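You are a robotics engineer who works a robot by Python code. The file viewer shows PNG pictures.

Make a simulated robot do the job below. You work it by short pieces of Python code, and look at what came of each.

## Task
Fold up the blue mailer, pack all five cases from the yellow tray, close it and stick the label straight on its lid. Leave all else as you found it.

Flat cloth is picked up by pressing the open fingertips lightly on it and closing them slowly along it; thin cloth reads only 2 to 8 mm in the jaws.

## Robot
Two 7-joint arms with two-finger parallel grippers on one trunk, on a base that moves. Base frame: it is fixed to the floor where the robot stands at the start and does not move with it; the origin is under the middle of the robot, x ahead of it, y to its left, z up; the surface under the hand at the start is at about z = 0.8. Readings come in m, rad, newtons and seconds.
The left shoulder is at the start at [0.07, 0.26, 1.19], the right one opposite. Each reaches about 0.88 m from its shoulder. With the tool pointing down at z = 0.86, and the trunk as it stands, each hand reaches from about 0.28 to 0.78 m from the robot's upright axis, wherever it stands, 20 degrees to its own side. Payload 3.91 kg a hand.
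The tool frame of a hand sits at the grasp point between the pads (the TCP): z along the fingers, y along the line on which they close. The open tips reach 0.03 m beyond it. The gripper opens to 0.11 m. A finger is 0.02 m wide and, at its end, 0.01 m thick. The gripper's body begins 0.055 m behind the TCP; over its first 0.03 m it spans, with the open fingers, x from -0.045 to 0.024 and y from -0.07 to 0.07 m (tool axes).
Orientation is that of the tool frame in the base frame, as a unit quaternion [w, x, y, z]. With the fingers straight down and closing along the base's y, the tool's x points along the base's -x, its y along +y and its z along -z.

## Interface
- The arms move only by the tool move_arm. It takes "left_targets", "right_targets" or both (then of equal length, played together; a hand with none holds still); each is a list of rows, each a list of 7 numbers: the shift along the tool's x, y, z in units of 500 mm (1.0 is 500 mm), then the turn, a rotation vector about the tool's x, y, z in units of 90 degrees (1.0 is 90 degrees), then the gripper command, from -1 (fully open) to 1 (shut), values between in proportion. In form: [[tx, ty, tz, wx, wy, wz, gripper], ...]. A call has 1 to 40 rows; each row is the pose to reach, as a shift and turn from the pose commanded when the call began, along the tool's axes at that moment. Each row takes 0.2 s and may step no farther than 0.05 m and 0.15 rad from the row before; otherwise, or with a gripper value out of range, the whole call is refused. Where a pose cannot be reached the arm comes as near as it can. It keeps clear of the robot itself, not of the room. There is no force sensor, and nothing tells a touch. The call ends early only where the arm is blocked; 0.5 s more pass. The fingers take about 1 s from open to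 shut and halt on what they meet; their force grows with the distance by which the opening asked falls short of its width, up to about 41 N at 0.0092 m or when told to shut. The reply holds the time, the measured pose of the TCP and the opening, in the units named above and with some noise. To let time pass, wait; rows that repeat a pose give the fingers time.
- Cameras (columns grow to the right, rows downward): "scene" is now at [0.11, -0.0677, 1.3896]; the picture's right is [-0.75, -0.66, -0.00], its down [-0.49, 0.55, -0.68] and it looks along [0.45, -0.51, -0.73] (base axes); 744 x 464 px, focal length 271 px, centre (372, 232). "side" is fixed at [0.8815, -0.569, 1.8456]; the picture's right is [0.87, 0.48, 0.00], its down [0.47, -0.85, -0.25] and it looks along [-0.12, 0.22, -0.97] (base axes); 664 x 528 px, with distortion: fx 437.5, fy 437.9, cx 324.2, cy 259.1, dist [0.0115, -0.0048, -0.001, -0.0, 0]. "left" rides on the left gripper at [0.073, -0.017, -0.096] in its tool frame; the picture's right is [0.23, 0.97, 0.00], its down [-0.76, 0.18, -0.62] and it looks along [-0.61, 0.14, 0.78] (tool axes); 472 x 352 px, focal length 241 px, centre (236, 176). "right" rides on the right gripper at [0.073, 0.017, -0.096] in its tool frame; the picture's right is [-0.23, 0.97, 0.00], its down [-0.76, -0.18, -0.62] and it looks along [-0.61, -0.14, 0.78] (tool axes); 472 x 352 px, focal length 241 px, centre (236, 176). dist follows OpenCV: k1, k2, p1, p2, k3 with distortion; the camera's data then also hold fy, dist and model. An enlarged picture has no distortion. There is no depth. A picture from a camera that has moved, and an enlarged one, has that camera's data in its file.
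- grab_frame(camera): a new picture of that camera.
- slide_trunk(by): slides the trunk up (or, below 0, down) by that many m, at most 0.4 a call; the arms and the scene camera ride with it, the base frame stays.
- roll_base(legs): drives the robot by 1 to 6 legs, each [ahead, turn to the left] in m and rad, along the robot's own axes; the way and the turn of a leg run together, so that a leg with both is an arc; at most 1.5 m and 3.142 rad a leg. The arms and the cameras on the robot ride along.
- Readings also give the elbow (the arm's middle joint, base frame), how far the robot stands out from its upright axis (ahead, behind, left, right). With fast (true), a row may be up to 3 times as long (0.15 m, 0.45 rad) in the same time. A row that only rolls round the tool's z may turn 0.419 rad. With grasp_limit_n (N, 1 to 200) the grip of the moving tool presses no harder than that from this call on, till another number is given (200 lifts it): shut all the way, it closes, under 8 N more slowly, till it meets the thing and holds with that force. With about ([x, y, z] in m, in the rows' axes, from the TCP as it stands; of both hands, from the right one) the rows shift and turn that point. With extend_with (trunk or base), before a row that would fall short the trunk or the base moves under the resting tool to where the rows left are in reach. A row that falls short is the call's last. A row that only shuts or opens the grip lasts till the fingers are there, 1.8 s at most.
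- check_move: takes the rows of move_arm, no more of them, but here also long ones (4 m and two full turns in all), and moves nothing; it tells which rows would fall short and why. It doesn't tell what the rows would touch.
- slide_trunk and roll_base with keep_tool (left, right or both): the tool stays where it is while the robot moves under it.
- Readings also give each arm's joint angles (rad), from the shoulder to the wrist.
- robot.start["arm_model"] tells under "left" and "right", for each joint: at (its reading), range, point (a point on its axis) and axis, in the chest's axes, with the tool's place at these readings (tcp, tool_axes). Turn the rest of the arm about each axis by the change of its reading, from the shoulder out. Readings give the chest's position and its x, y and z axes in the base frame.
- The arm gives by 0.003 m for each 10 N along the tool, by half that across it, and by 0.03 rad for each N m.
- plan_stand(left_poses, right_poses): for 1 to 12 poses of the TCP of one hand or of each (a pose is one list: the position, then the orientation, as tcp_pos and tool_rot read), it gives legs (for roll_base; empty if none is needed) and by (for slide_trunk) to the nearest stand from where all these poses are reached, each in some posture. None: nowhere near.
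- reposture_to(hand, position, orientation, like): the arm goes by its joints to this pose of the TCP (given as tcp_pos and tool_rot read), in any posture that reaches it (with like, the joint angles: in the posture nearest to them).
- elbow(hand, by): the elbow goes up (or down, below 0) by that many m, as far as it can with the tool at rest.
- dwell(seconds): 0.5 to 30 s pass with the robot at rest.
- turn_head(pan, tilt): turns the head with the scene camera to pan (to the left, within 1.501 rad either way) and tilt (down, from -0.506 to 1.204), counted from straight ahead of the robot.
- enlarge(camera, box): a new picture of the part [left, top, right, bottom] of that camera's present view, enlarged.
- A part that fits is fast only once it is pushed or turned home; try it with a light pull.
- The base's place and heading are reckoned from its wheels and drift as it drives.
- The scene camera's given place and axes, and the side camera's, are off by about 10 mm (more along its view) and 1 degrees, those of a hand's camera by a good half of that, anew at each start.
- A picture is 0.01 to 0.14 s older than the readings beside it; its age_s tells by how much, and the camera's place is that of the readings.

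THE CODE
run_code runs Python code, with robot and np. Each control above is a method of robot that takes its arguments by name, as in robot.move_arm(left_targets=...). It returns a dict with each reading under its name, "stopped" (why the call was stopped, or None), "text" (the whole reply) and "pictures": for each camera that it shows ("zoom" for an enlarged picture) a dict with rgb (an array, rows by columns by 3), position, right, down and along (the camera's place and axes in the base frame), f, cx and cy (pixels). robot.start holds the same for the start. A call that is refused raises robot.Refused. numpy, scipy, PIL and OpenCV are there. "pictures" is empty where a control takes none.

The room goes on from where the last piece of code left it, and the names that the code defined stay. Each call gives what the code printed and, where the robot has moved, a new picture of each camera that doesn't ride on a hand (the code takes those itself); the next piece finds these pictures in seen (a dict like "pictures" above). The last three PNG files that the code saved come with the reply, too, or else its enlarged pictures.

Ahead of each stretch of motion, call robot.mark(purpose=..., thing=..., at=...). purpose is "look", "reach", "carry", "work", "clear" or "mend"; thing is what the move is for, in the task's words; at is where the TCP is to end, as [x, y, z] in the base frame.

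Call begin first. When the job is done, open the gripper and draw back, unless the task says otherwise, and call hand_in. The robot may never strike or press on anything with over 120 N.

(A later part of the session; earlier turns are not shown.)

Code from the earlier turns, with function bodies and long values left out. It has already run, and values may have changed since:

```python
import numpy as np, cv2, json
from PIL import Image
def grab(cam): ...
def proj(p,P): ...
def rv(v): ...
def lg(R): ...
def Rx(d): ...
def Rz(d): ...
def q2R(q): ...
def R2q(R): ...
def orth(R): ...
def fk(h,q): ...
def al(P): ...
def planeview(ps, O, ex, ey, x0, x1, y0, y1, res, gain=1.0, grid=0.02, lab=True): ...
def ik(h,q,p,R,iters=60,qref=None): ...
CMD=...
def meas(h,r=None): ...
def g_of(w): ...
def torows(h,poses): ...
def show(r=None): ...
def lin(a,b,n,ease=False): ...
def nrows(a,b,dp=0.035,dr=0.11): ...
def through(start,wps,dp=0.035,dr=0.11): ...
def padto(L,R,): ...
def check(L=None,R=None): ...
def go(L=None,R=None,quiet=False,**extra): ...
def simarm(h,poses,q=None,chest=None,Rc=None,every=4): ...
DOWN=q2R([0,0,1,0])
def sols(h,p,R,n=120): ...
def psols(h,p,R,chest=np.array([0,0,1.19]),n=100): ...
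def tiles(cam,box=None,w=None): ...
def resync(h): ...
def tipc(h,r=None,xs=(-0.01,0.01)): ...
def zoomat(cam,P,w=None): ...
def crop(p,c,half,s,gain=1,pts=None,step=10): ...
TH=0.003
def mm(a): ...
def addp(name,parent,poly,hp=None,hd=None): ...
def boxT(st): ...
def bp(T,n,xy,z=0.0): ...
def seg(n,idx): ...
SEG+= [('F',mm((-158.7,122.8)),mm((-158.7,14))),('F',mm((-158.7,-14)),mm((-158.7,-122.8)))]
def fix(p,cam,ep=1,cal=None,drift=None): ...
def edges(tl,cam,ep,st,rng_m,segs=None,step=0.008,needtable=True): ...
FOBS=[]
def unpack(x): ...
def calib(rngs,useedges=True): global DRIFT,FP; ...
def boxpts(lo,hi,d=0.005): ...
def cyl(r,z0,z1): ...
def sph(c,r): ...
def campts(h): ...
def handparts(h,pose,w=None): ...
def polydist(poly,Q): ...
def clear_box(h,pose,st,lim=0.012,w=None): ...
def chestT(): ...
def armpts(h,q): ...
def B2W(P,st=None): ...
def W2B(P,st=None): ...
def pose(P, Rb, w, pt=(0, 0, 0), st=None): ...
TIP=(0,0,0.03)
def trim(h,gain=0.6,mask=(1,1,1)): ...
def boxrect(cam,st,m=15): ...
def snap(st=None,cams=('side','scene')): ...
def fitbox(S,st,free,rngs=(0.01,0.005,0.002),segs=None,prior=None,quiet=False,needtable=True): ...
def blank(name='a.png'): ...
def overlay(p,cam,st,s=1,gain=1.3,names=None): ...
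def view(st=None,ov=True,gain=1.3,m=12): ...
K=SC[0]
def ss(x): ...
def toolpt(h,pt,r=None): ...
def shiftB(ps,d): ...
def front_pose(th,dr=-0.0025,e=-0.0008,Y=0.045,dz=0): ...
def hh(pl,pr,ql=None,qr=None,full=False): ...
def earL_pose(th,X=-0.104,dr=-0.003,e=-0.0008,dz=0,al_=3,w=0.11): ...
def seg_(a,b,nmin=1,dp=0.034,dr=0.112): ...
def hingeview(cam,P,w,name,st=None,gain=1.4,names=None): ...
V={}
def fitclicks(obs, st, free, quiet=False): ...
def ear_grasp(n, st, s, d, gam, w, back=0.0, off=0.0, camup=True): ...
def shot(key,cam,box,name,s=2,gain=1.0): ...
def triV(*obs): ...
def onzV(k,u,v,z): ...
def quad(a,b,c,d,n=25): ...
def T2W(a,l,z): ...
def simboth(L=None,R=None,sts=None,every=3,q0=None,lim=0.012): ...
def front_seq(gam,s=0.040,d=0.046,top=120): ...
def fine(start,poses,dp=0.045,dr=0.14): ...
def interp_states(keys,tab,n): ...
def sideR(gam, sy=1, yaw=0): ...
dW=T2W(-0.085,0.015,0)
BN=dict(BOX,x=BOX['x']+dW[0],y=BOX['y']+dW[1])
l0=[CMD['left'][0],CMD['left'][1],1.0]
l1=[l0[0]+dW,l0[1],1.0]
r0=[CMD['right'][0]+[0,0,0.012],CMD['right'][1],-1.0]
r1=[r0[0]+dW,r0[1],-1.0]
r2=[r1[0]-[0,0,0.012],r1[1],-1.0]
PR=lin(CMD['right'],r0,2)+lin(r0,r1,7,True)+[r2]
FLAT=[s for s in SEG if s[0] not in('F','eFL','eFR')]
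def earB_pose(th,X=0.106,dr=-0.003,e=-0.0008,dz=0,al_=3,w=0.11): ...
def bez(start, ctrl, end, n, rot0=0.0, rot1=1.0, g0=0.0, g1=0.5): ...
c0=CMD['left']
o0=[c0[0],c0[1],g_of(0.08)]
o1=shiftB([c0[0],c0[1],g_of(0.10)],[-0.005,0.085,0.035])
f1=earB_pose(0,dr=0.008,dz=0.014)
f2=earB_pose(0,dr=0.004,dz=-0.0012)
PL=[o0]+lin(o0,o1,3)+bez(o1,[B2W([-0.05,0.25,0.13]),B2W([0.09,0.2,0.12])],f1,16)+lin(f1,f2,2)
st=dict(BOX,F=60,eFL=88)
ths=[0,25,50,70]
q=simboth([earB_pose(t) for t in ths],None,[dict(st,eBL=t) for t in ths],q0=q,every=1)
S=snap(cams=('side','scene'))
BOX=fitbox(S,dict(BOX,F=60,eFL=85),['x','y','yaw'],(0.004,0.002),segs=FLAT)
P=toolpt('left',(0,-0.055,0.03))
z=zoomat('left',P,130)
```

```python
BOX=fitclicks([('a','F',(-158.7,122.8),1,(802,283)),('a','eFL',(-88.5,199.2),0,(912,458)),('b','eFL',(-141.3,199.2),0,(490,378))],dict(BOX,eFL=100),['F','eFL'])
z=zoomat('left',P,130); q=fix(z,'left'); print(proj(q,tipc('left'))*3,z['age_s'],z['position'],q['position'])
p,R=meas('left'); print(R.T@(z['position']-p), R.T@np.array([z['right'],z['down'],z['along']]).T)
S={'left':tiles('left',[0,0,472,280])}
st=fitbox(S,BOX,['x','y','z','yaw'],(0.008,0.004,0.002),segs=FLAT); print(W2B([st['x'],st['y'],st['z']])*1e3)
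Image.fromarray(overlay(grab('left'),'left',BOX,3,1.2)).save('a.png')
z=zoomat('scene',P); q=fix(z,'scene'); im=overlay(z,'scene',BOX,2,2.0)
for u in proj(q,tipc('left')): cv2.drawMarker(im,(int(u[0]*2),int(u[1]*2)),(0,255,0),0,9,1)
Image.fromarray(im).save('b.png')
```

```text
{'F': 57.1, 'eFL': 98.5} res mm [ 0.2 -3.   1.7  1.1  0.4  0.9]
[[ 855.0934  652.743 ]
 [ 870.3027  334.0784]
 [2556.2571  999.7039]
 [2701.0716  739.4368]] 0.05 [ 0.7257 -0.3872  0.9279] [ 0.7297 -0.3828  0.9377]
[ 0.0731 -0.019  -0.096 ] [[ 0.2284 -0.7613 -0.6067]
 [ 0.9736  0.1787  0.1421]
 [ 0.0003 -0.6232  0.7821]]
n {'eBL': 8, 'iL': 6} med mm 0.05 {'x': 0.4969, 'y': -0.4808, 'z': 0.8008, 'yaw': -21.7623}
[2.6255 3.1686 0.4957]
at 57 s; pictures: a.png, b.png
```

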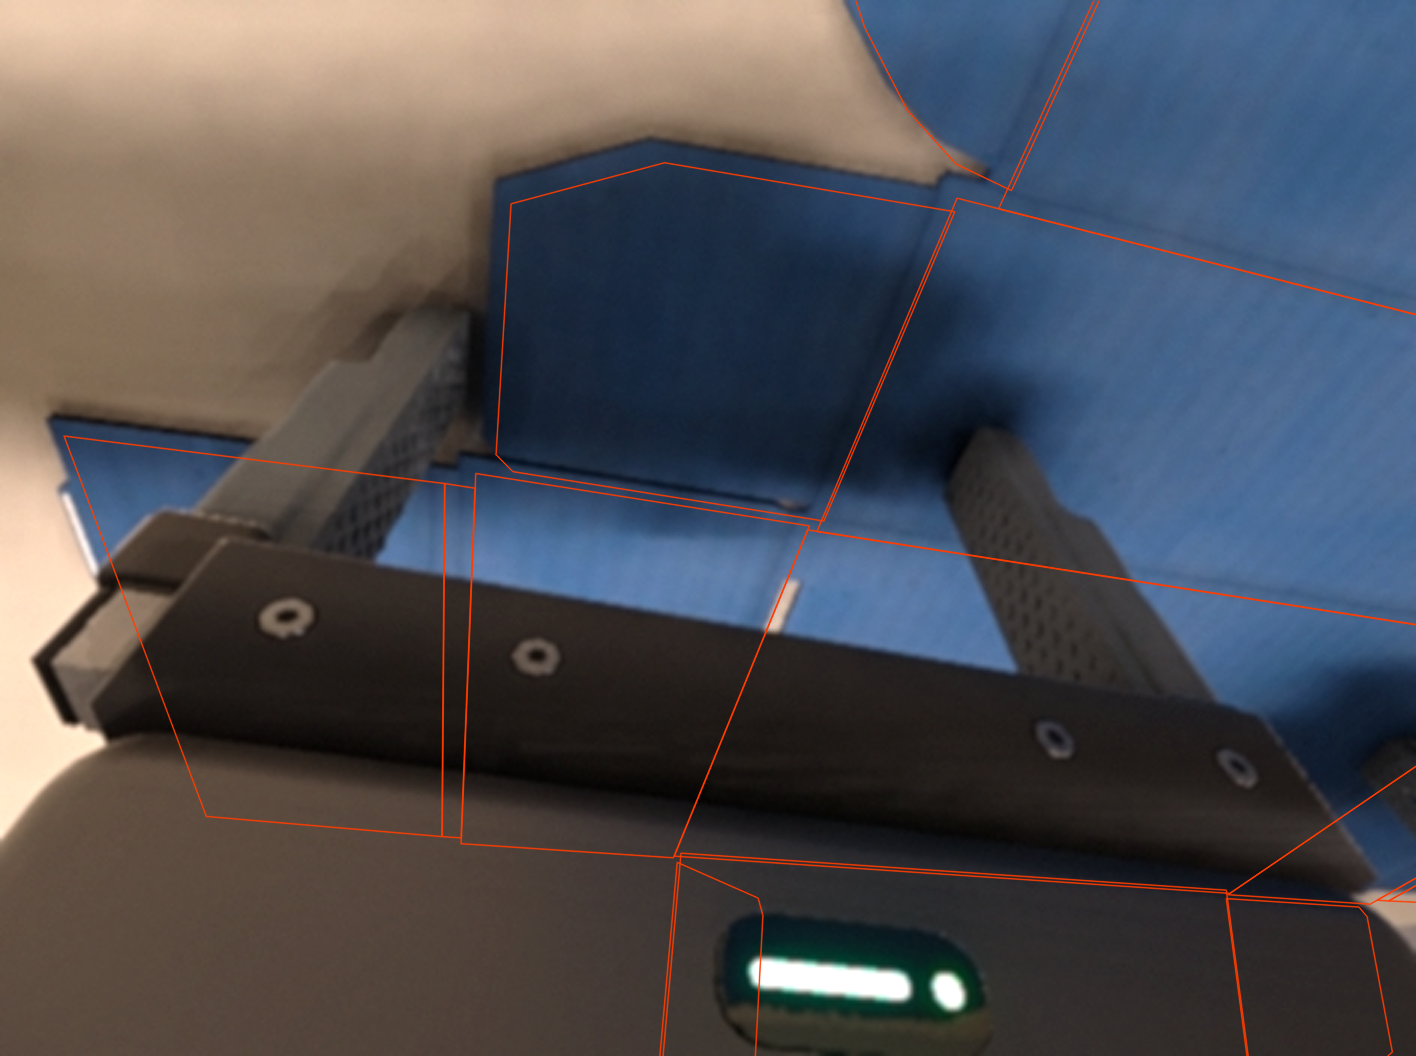

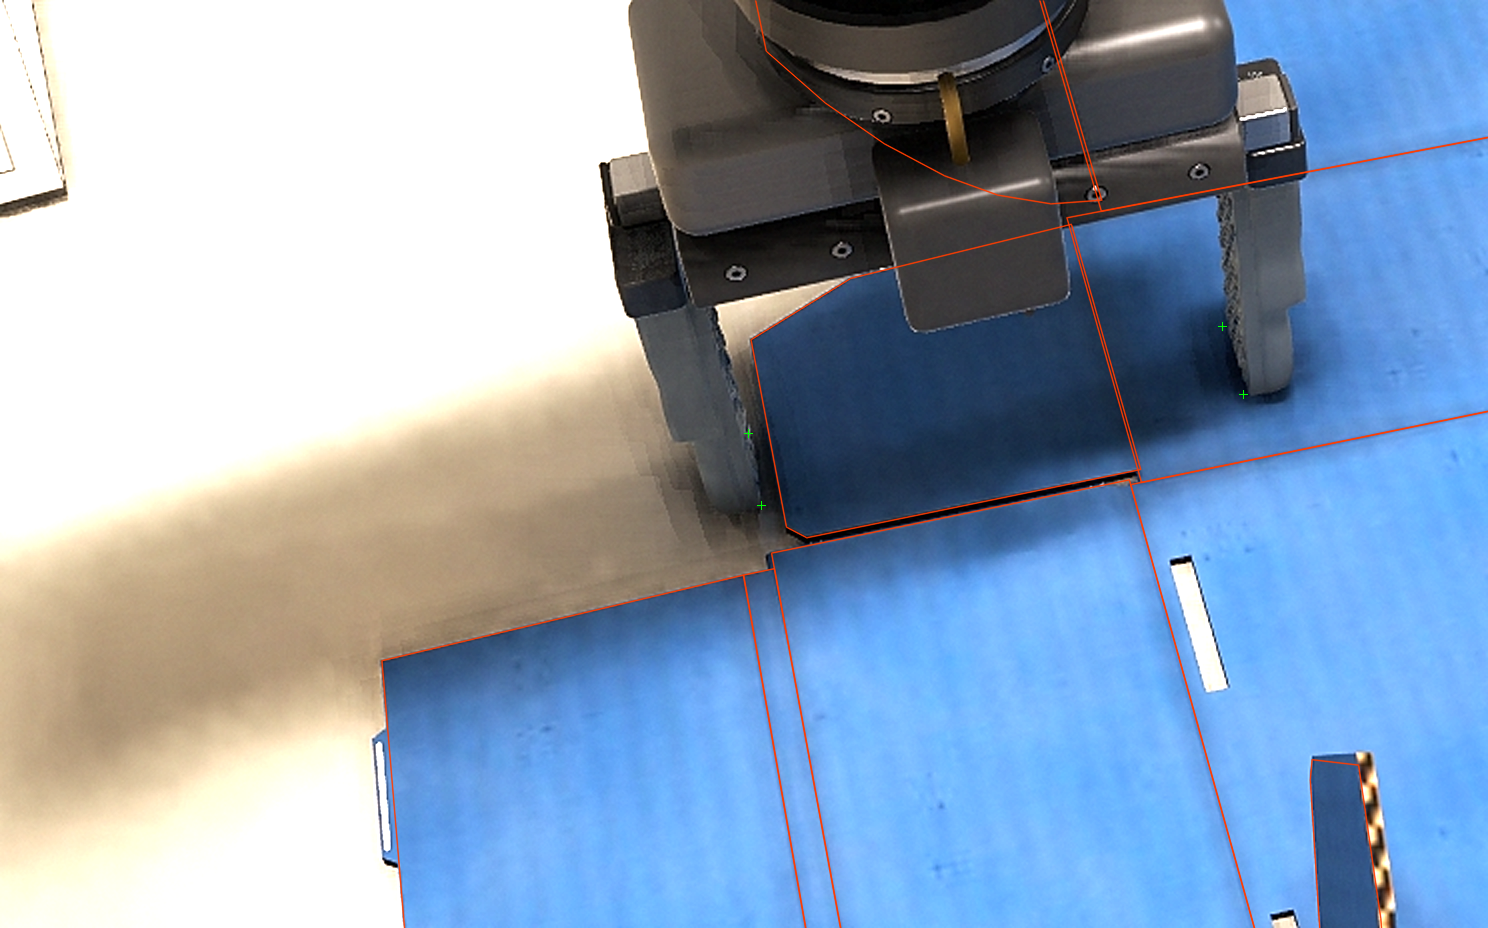

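```python
MOUNT={}
for cam,z,p,R,*_ in FOBS:
    if cam in('left','right') and cam not in MOUNT:
        print(cam,R.T@(z['position']-p)); q=fix(z,cam); MOUNT[cam]=(R.T@(q['position']-p),R.T@np.array([q['right'],q['down'],q['along']]).T)
print(MOUNT)
_fix0=fix
def fix(p,cam,ep=1,cal=None,drift=None):
    if 'tool' in p:
        tp_,R=p['tool']; o,M=MOUNT[cam]; M=R@M; q=dict(p); q.update(position=tp_+R@o,right=M[:,0],down=M[:,1],along=M[:,2]); return q
    return _fix0(p,cam,ep,cal,drift)
def zoom(cam,box):
    p=dict(robot.enlarge(camera=cam,box=[int(round(b)) for b in box])['pictures']['zoom'])
    if cam in CMD: p['tool']=meas(cam)
    return p
def grab(cam):
    p=dict(robot.grab_frame(camera=cam)['pictures'][cam])
    if cam in CMD: p['tool']=meas(cam)
    return p
S={'left':tiles('left',[0,0,472,280])}
st=fitbox(S,BOX,['x','y'],(0.008,0.004,0.002),segs=FLAT); print('offset seen by hand',W2B([st['x'],st['y'],st['z']])*1e3)
def cmderr(h): return Rz(BOX['yaw']).T@(meas(h)[0]-CMD[h][0])*1e3
print(cmderr('left')); blank()
```

```text
left [ 0.0719 -0.0164 -0.0963]
right [ 0.07    0.0171 -0.0943]
{'left': (array([ 0.0739, -0.0215, -0.1064]), array([[ 0.2322, -0.7616, -0.605 ],
       [ 0.9727,  0.1821,  0.144 ],
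       [ 0.0005, -0.6219,  0.7831]])), 'right': (array([ 0.08  ,  0.0129, -0.0869]), array([[-0.2239, -0.7555, -0.6157],
       [ 0.9746, -0.1773, -0.1369],
       [-0.0057, -0.6307,  0.776 ]]))}
n {'eBL': 8, 'iL': 6} med mm 0.23 {'x': 0.4953, 'y': -0.4833}
offset seen by hand [2.0195 0.2331 1.5   ]
[1.3246 1.1219 0.3797]
at 57 s; pictures: a.png
```

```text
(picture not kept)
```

```python
CMD['left'][0]=CMD['left'][0]+np.array([0.0013,0.0006,0])
P=[earB_pose(0,dr=-0.0005,dz=-0.001),earB_pose(0,dr=-0.0033,dz=-0.0008),earB_pose(0.7,dr=-0.0038)]+[earB_pose(t,dr=-0.004) for t in(3,7,12)]
P+=[earB_pose(t,dr=-0.004+0.0012*t/70,al_=3+7*ss((t-15)/55)) for t in(18,26,35,44,53,62,70)]+[earB_pose(68,dr=0.007,al_=12)]
robot.mark(purpose='work',thing='left back ear of the blue mailer',at=list(map(float,P[-1][0])))
go(P)
S=snap(); BOX=fitbox(S,dict(BOX,eBL=31),['x','y','yaw'],(0.004,0.002),segs=[s for s in FLAT if s[0]!='eBL'])
V['a']=hingeview('side',B2W([0.11,0.15,0.03]),160,'a.png')
V['b']=hingeview('scene',B2W([0.11,0.15,0.03]),150,'b.png')
V['c']=hingeview('left',B2W([0.11,0.15,0.03]),400,'c.png')
```

```text
t 59.7 stopped None chest [0.1477, -0.1005, 1.1883] out [0.668, 0.284, 0.339, 0.435]
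left p [ 0.6307 -0.4218  0.9211] err mm [-0.7  0.8  0.8] rot [-0.1 -0.3 -0.1] w 0.108 q [ 1.76  0.08 -1.97  1.39 -1.01  0.25  0.03] elbow(a,l,z) [0.678 0.029] 1.2478
right p [ 0.479  -0.5371  0.8335] err mm [0.3 0.4 9.2] rot [-0.  -0.2 -0.1] w 0.11 q [ 1.64  0.34 -2.03  1.67 -1.12  0.02  2.43] elbow(a,l,z) [ 0.45  -0.554] 1.1967
n {'tuck': 48, 'wL': 23, 'iL': 40, 'eBR': 12, 'wR': 28, 'iR': 52} med mm 0.16 {'x': 0.4935, 'y': -0.4831, 'yaw': -21.8923}
at 60 s; pictures: scene, side, a.png, b.png, c.png
```

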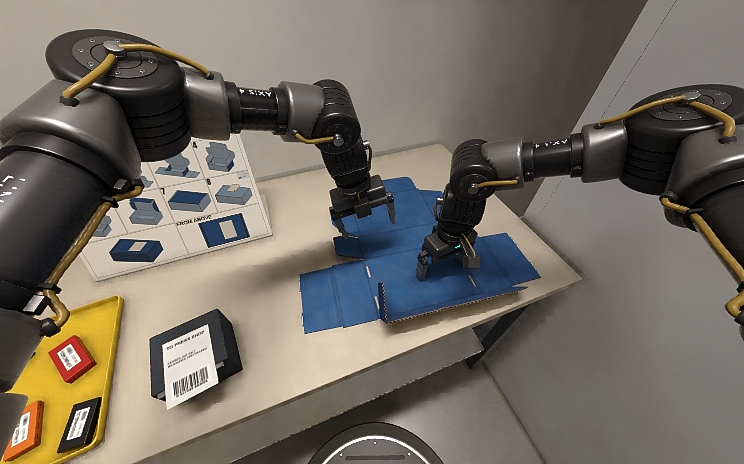

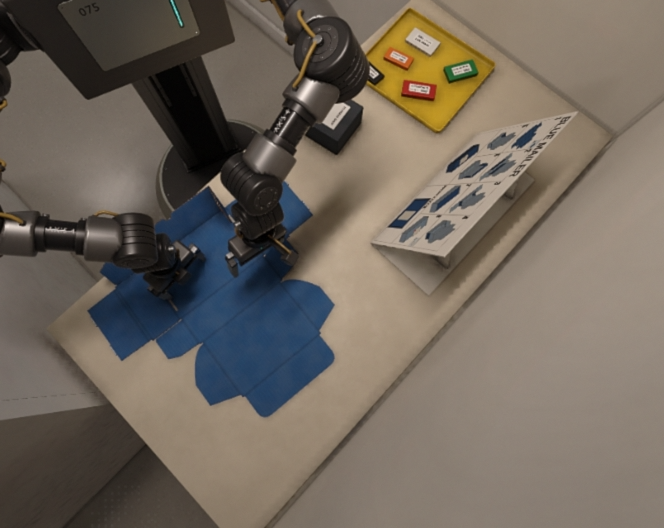

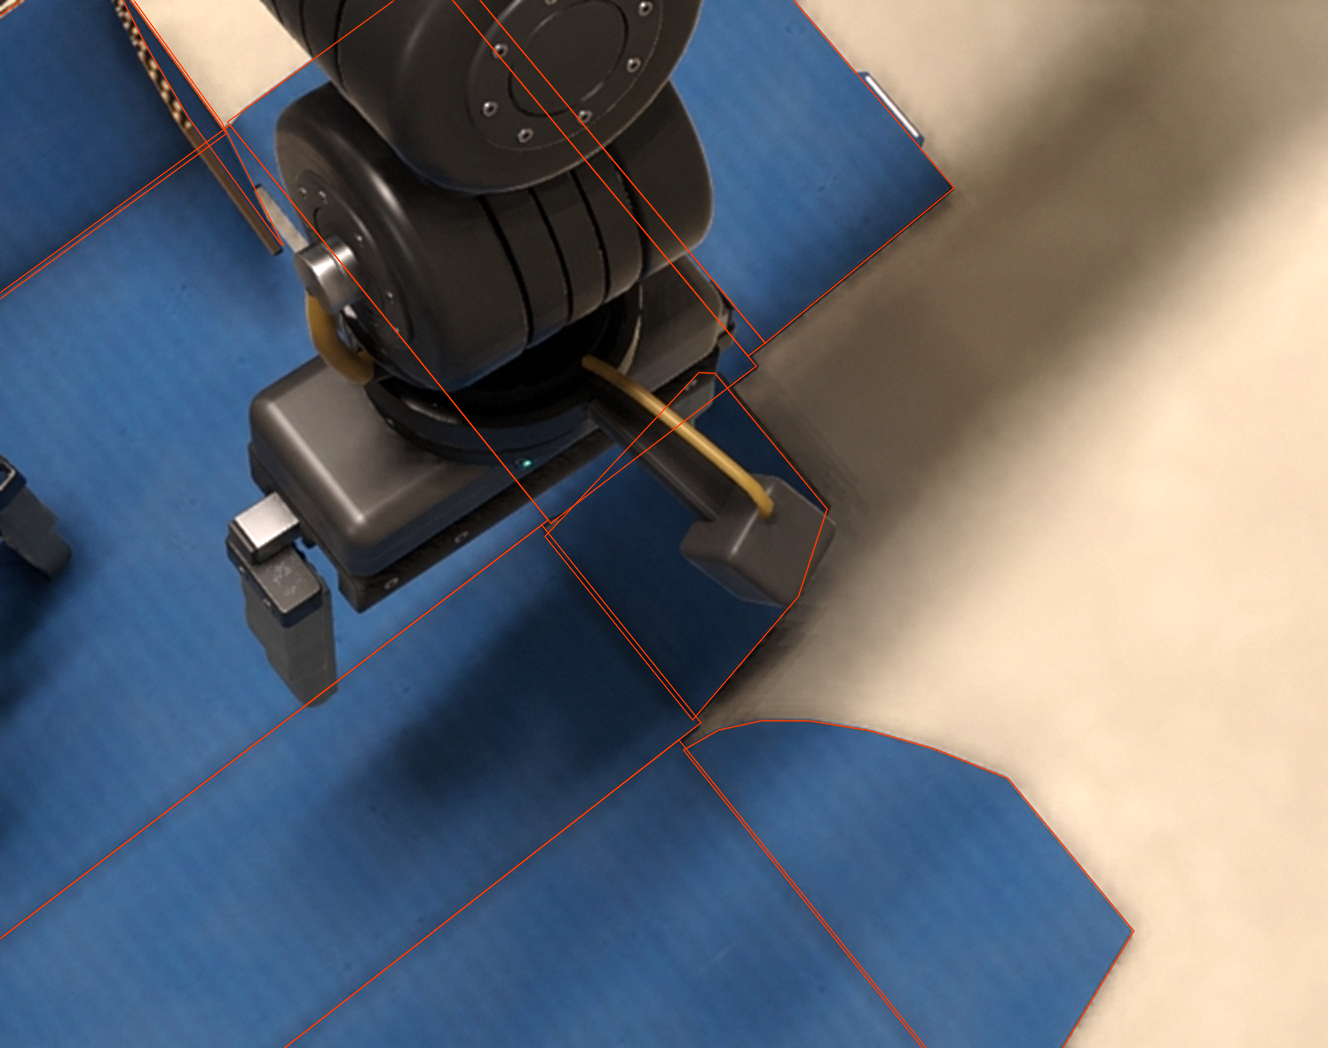

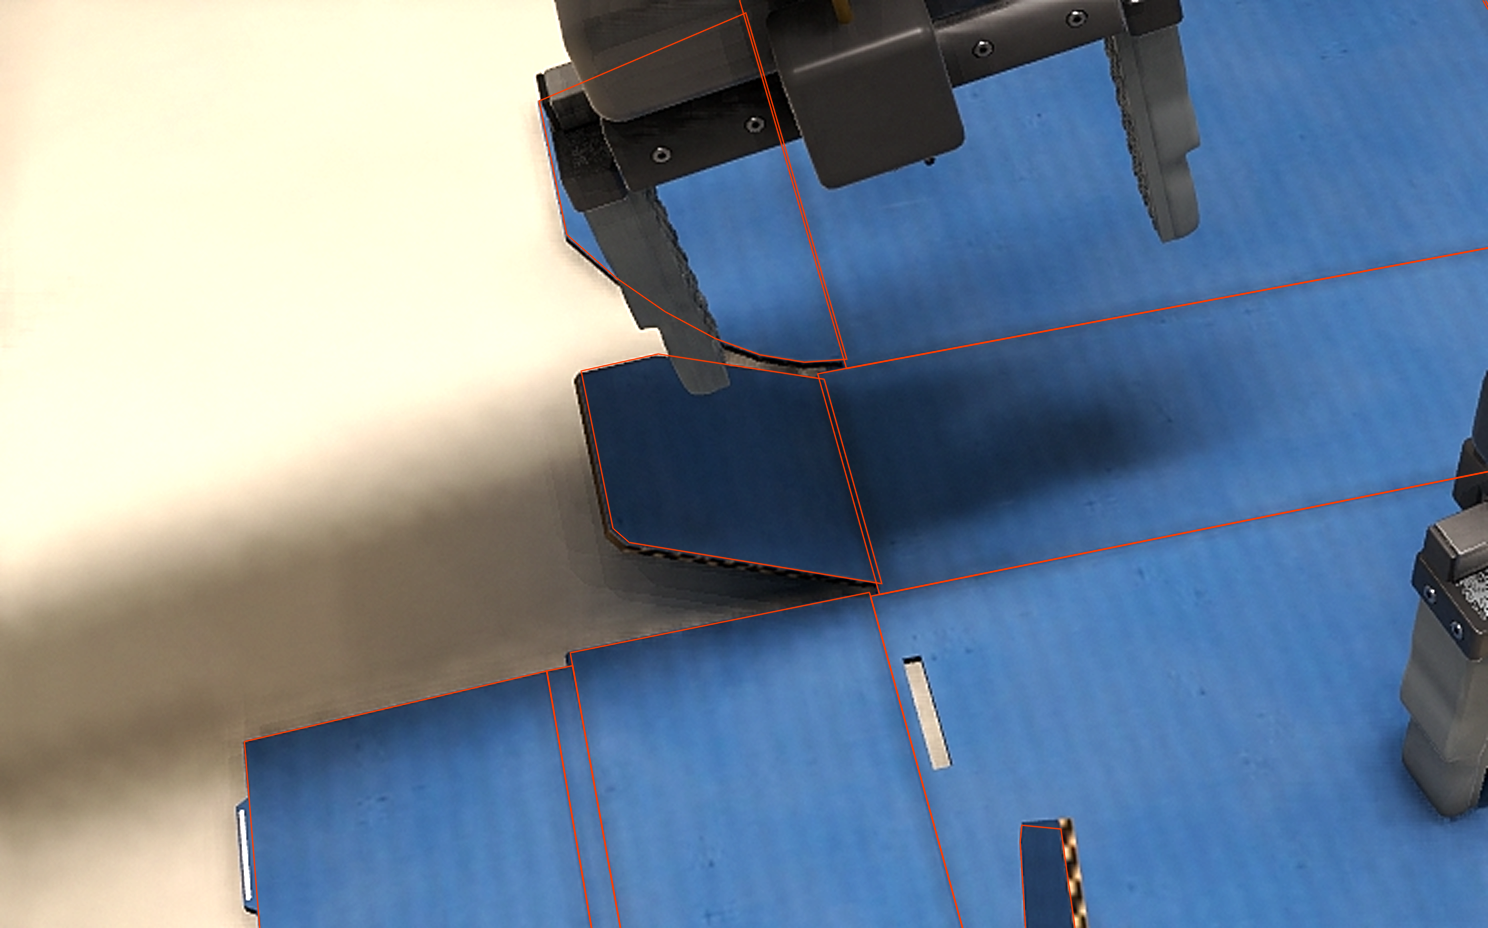

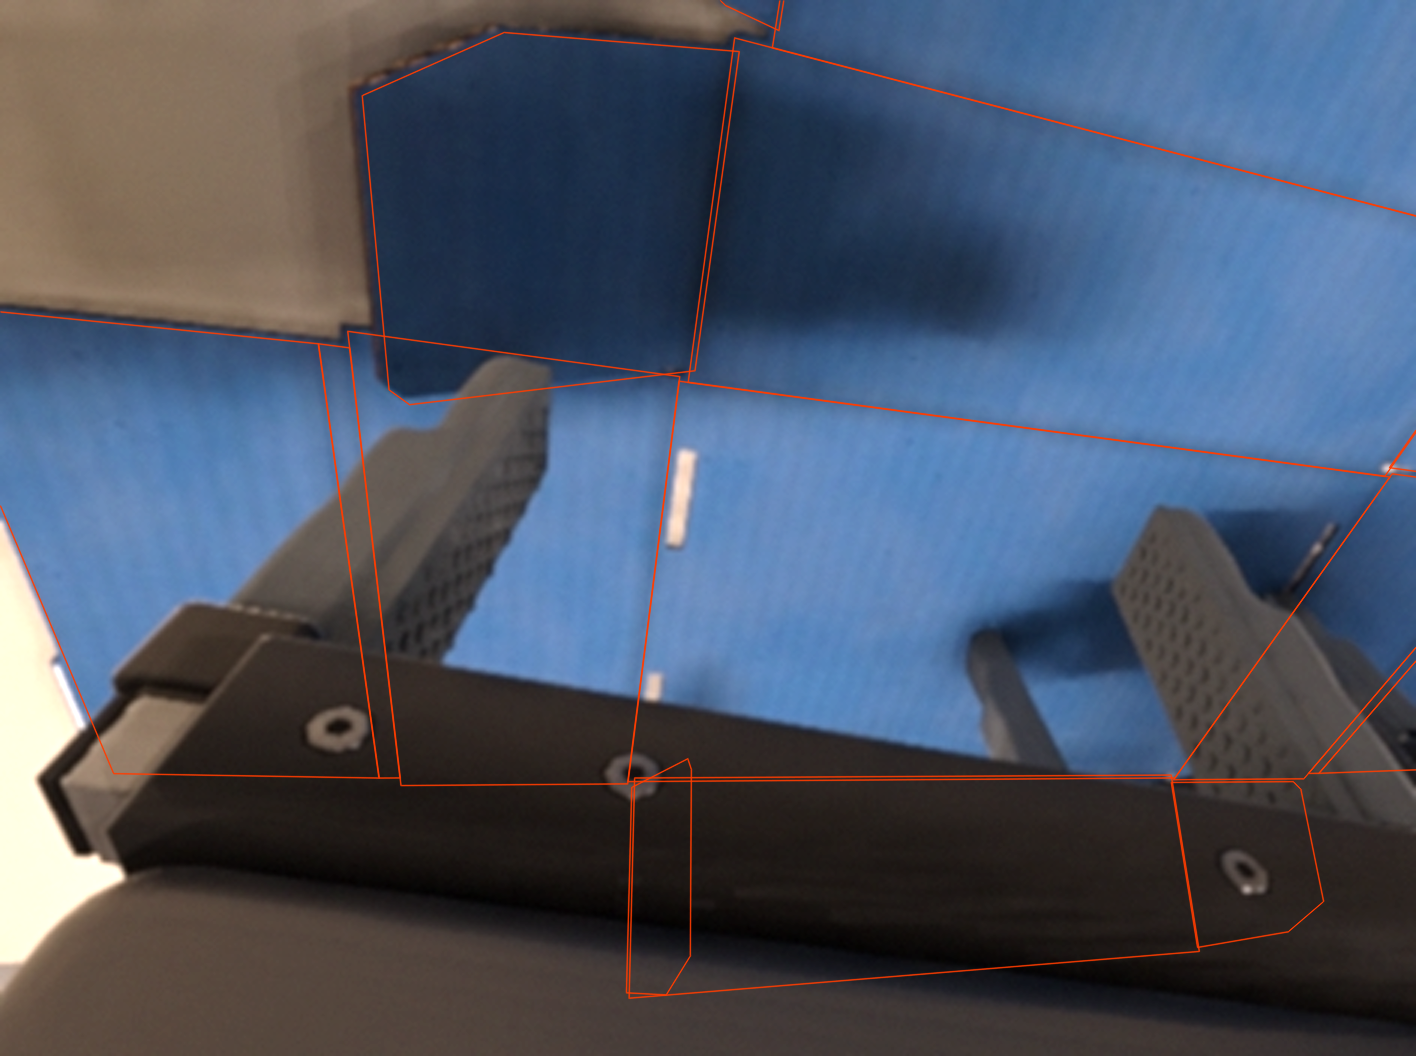

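```python
BOX=dict(BOX,F=59,eBL=30.5)
gb,sb,db=38,0.031,0.050
def gB(st,w=0.0,back=0.0,gam=None): return ear_grasp('eBL',st,sb,db,gb if gam is None else gam,w,back=back)
w1=gB(dict(BOX,eBL=60),0.10,0.062,20); w2=gB(dict(BOX,eBL=50),0.07,0.045,gb-4); w3=gB(dict(BOX,eBL=53),0.046)
A=through(CMD['left'],[w1,w2],0.03,0.11)+lin(w2,w3,3)+[gB(dict(BOX,eBL=53))]
q=simboth(A,None,[BOX],every=2)
sts=interp_states(['B','eBL'],[(0,53),(20,48),(41,37),(62,21),(80,6),(86,2),(92,-1),(100,-2),(140,-2)],22)
PL=[gB(x) for x in sts]
RW=Rz(90)@DOWN
rup=pose([0.0,-0.05,0.345],RW,0.0,TIP)
PR=bez(CMD['right'],[B2W([-0.01,-0.058,0.2])],rup,13,0.15,1.0,0.2,0.9)
q=simboth(PL,PR,sts,every=2,q0=q,lim=0.02)
r=check(A+PL); r=check(R=PR); blank()
```

```text
0  hh 0.098  l q[ 1.7  0.1 -2.   1.4 -1.   0.3 -0.1] {}
2  hh 0.132  l q[ 1.7  0.2 -2.   1.2 -0.9  0.5 -0.2] {}
4  hh 0.169  l q[ 1.6  0.3 -2.   1.  -0.9  0.8 -0.4] {}
6  hh 0.179  l q[ 1.5  0.1 -2.2  0.7 -0.8  1.2 -0.6] ENV 0.043 {}
8  hh 0.175  l q[ 1.4  0.  -2.4  0.5 -0.6  1.5 -0.5] ENV 0.041 {'f-:eBL': 4.4}
10  hh 0.158  l q[ 1.4 -0.  -2.4  0.4 -0.5  1.6 -0.4] {'f-:eBL': -1.5, 'f-:table': 1.5}
11  hh 0.172  l q[ 1.4 -0.  -2.4  0.4 -0.5  1.6 -0.4] {'f+:eBL': 8.0, 'f-:eBL': -1.2}
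0  hh 0.172  l q[ 1.5  0.1 -2.2  0.6 -0.8  1.2 -0.7] {'f+:eBL': -1.5, 'f-:eBL': -1.5} r q[ 1.7  0.3 -2.   1.7 -1.1  0.   2.4] {'f+:base': 7.4, 'f+:table': 10.4, 'f-:base': 7.4, 'f-:oR': 8.3, 'f-:table': 10.4}
2  hh 0.179  l q[ 1.5  0.3 -1.9  1.1 -0.9  0.7 -0.7] {'f+:eBL': -1.5, 'f-:eBL': -1.5, 'cam:wL': 17.6} r q[ 1.7  0.4 -2.   1.8 -1.2  0.1  2.4] {}
4  hh 0.200  l q[ 1.5  0.4 -1.8  1.4 -0.7  0.4 -0.8] {'f+:eBL': -1.5, 'f-:eBL': -1.5, 'cam:wL': 12.2} r q[ 1.9  0.4 -2.   1.8 -1.2  0.2  2.2] {}
6  hh 0.223  l q[ 1.5  0.5 -1.8  1.6 -0.6  0.2 -0.9] {'f+:eBL': -1.5, 'f-:eBL': -1.5, 'cam:wL': 7.8} r q[ 2.   0.4 -1.9  1.8 -1.3  0.3  1.9] {}
8  hh 0.250  l q[ 1.4  0.6 -1.8  1.7 -0.5  0.2 -1.1] {'f+:eBL': -1.5, 'f-:eBL': -1.5, 'cam:wL': 3.3} r q[ 2.1  0.4 -1.9  1.8 -1.3  0.5  1.6] {}
10  hh 0.281  l q[ 1.4  0.6 -1.9  1.7 -0.4  0.1 -1.4] {'f+:eBL': -1.5, 'f-:eBL': -1.5, 'cam:wL': 1.2} r q[ 2.3  0.3 -2.   1.7 -1.4  0.6  1.3] {}
12  hh 0.283  l q[ 1.4  0.6 -1.9  1.7 -0.3  0.1 -1.6] {'f+:eBL': -1.5, 'f-:eBL': -1.5, 'cam:wL': 0.0} r q[ 2.3  0.3 -2.   1.6 -1.4  0.7  1. ] {}
14  hh 0.272  l q[ 1.4  0.6 -1.9  1.8 -0.3  0.  -1.9] {'f+:eBL': -1.5, 'f-:eBL': -1.5, 'cam:wL': -0.8} r q[ 2.3  0.3 -2.   1.6 -1.4  0.7  1. ] {}
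16  hh 0.266  l q[ 1.4  0.7 -2.   1.9 -0.2 -0.2 -2.1] {'f+:eBL': -1.5, 'f-:eBL': -1.5, 'cam:wL': -0.4} r q[ 2.3  0.3 -2.   1.6 -1.4  0.7  1. ] {}
18  hh 0.265  l q[ 1.3  0.7 -2.   2.  -0.  -0.4 -2.4] {'f+:eBL': -1.5, 'f-:eBL': -1.5, 'cam:wL': -0.4} r q[ 2.3  0.3 -2.   1.6 -1.4  0.7  1. ] {}
20  hh 0.277  l q[ 1.2  0.7 -2.   2.1  0.2 -0.6 -2.8] ENV 0.025 {'f+:eBL': -1.5, 'f-:eBL': -1.5, 'cam:wL': -0.4} r q[ 2.3  0.3 -2.   1.6 -1.4  0.7  1. ] {}
21 IK! hh 0.288  l q[ 1.4  0.5 -2.4  2.1  0.6 -0.7 -2.8] ENV 0.023 {'f+:eBL': -1.5, 'f+:oL': 18.9, 'f-:eBL': -1.5, 'body:iL': 11.5, 'body:table': 14.5, 'cam:wL': -0.4} r q[ 2.3  0.3 -2.   1.6 -1.4  0.7  1. ] {}
every row is in reach
every row is in reach
at 60 s; pictures: scene, side, a.png
```

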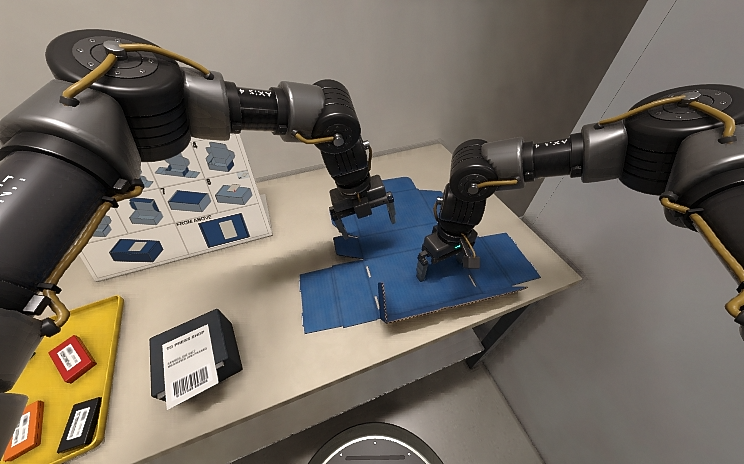

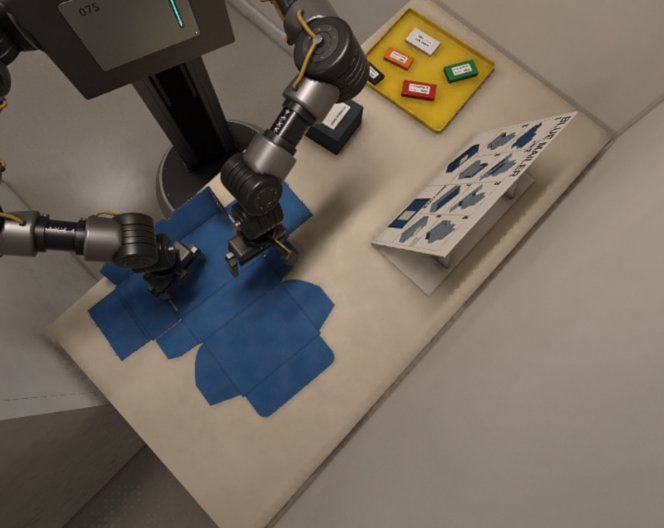

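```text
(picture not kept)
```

```python
gb,sb,db=35,0.034,0.051
w1=gB(dict(BOX,eBL=60),0.10,0.06,20); w2=gB(dict(BOX,eBL=51),0.07,0.043,gb-4); w3=gB(dict(BOX,eBL=55),0.046)
A=through(CMD['left'],[w1,w2],0.03,0.11)+lin(w2,w3,3)+[gB(dict(BOX,eBL=55))]
for ps in A[5:-1]: print(clear_box('left',ps,BOX))
print(clear_box('left',gB(dict(BOX,B=140,eBL=-2)),dict(BOX,B=140,eBL=-2),0.02))
robot.mark(purpose='reach',thing='left back ear of the blue mailer',at=list(map(float,A[-1][0])))
go(A); st=dict(BOX,eBL=55)
V['a']=hingeview('side',B2W([0.11,0.15,0.03]),180,'a.png',st)
V['b']=hingeview('scene',B2W([0.11,0.15,0.03]),150,'b.png',st)
```

```text
{}
{}
{'f-:eBL': 9.0}
{'f-:eBL': 2.0}
{'f-:eBL': -1.4}
{'f-:eBL': -1.5, 'f-:table': 5.7}
{'f+:eBL': -1.5, 'f+:oL': 19.4, 'f-:eBL': -1.5, 'body:iL': 9.5, 'body:table': 12.5, 'cam:wL': 9.1}
STOPPED t: 62.4
left_tcp_pos: [0.7121, -0.3823, 0.8644]
left_tool_rot: [0.231, 0.878, -0.267, -0.324]
left_gripper_width: 0.0002
left_joint angles: [1.492, 0.037, -2.358, 0.545, -0.641, 1.405, -0.487]
left_elbow: [0.6577, -0.1528, 1.1373]
right_tcp_pos: [0.4779, -0.5376, 0.833]
right_tool_rot: [0.0, 0.079, 0.997, 0.002]
right_gripper_width: 0.11
right_joint angles: [1.637, 0.347, -2.032, 1.672, -1.127, 0.023, 2.431]
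right_elbow: [0.2935, -0.651, 1.2015]
left joints allow a turn about the tool's z of: [3.316, -3.665]
trunk travel left (down, up): [-0.699, 0.241]
robot x, y, heading: [0.1464, -0.1013, -0.612]
stands out: [0.77, 0.284, 0.334, 0.437]
chest position: [0.1484, -0.1016, 1.1898]
chest axes: [[0.8183, -0.5748, 0.0006], [0.5748, 0.8183, -0.0013], [0.0002, 0.0014, 1.0]]
head pan, tilt: [0.0, 0.85]
stopped in row 12 (right hand): the arm was blocked; the commanded pose is now the measured one
t 62.4 stopped stopped in row 12 (right hand): the arm was blocked; the commanded pose is now the measured one chest [0.1484, -0.1016, 1.1898] out [0.77, 0.284, 0.334, 0.437]
left p [ 0.7121 -0.3823  0.8644] err mm [21.6 11.8 14.6] rot [-0.9 -1.3 -0. ] w 0.0002 q [ 1.49  0.04 -2.36  0.55 -0.64  1.4  -0.49] elbow(a,l,z) [0.675 0.017] 1.1373
right p [ 0.4779 -0.5376  0.833 ] err mm [-0.8 -0.1  8.7] rot [ 0.2 -0.  -0.1] w 0.11 q [ 1.64  0.35 -2.03  1.67 -1.13  0.02  2.43] elbow(a,l,z) [ 0.447 -0.557] 1.2015
at 62 s; pictures: scene, side, a.png, b.png
```

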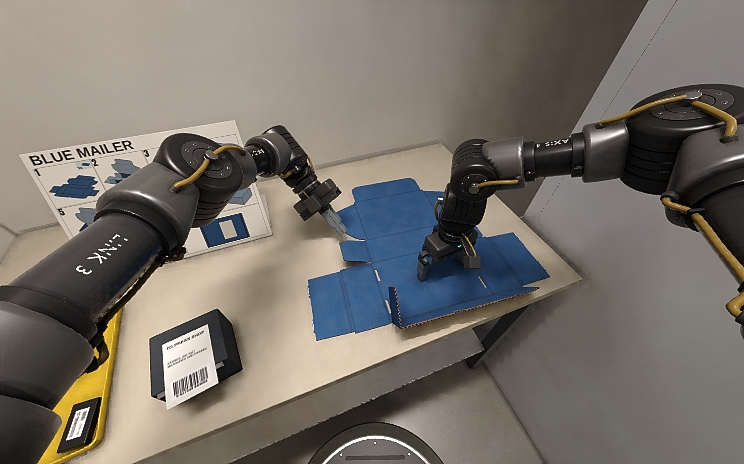

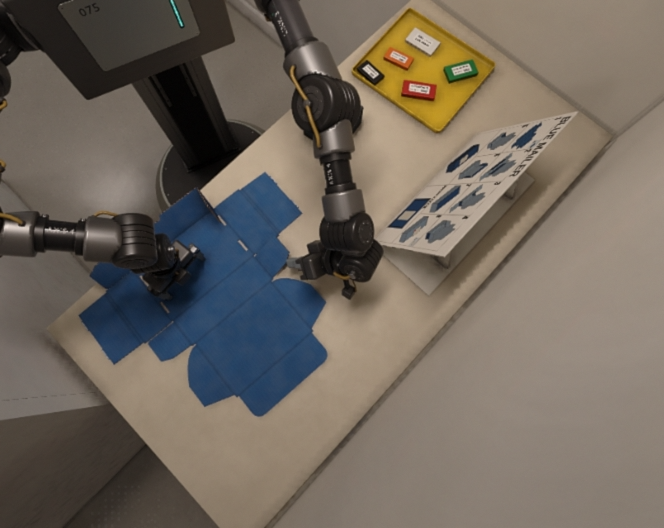

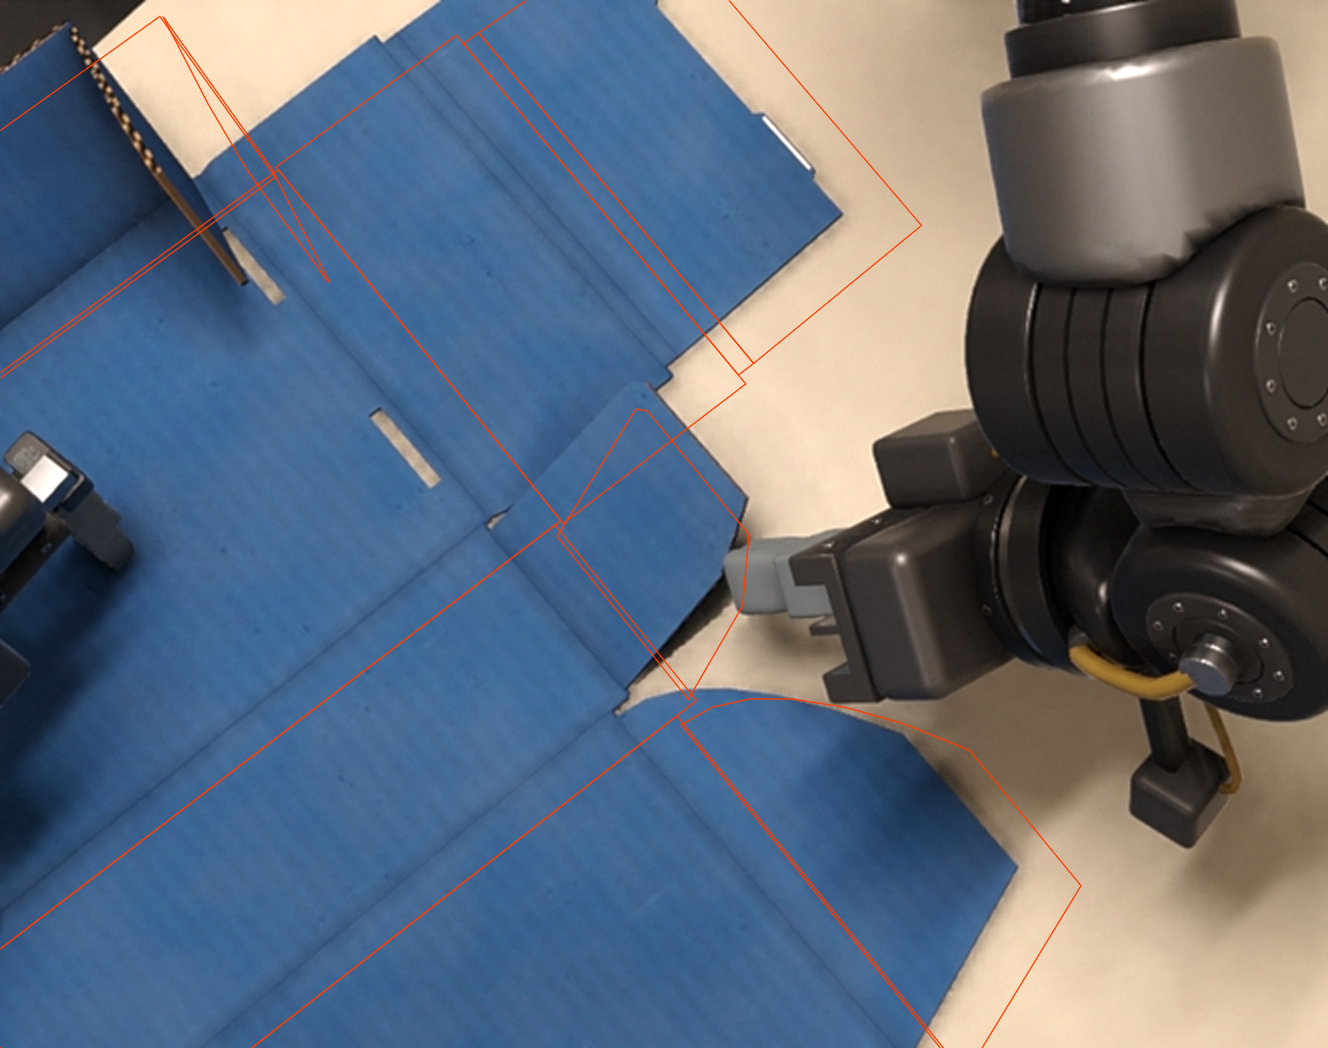

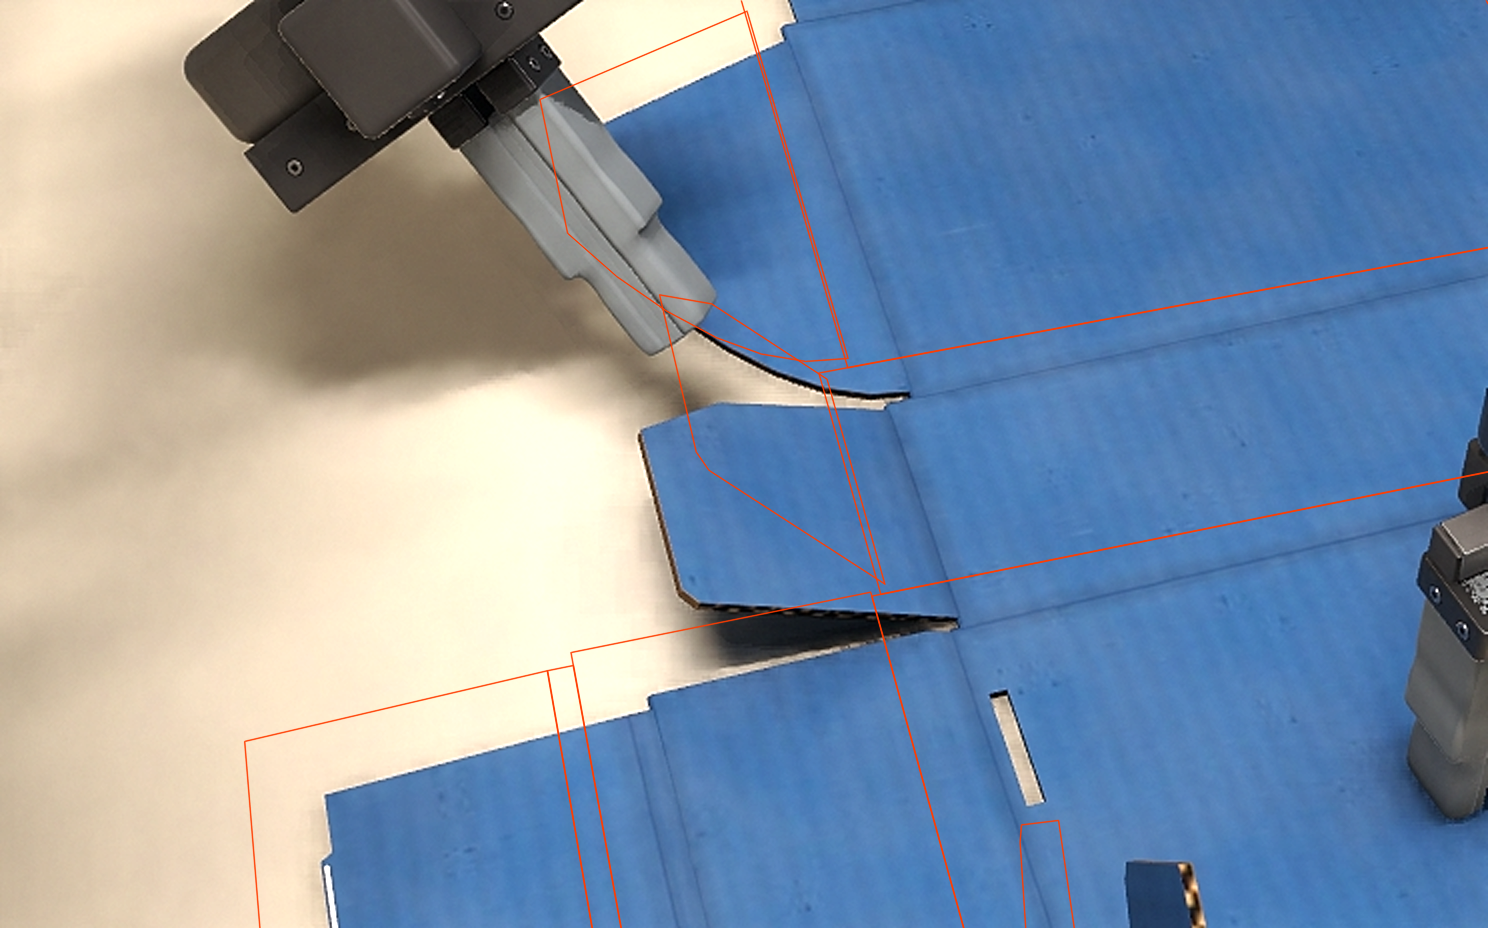

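```python
for h in CMD: resync(h)
CMD['left'][2]=1.0
st=fitclicks([('a','iL',(75.7,285.7),1,(842,213)),('b','iL',(75.7,285.7),1,(326,795)),('b','base',(81.3,125.2),1,(952,630)),('a','wL',(287.7,182.7),1,(1017,868)),('b','eBL',(141.3,199.2),1,(642,433)),('b','eBL',(88.5,199.2),1,(682,592)),('a','eBL',(141.3,199.2),1,(746,497))],dict(BOX,eBL=22),['x','y','yaw','eBL'])
S=snap(st); BOX=fitbox(S,st,['x','y','yaw'],(0.004,0.002),segs=[s for s in FLAT if s[0]!='eBL']); view()
print(al([BOX['x'],BOX['y'],0]),W2B(meas('right')[0]))
```

```text
{'x': 0.4743, 'y': -0.4972, 'yaw': -20.3, 'eBL': 24.4} res mm [ 0.3 -0.  -0.1 -0.   0.4  0.3  0.1 -0.3 -0.  -0.2  0.2  0.2  0.2  0.4]
n {'tuck': 66, 'wL': 23, 'iL': 52, 'eBR': 16, 'wR': 26, 'iR': 52} med mm 0.25 {'x': 0.4748, 'y': -0.4974, 'yaw': -20.1893}
[ 0.5842 -0.3627] [ 0.0168 -0.0367  0.0327]
at 62 s; pictures: a.png, b.png
```

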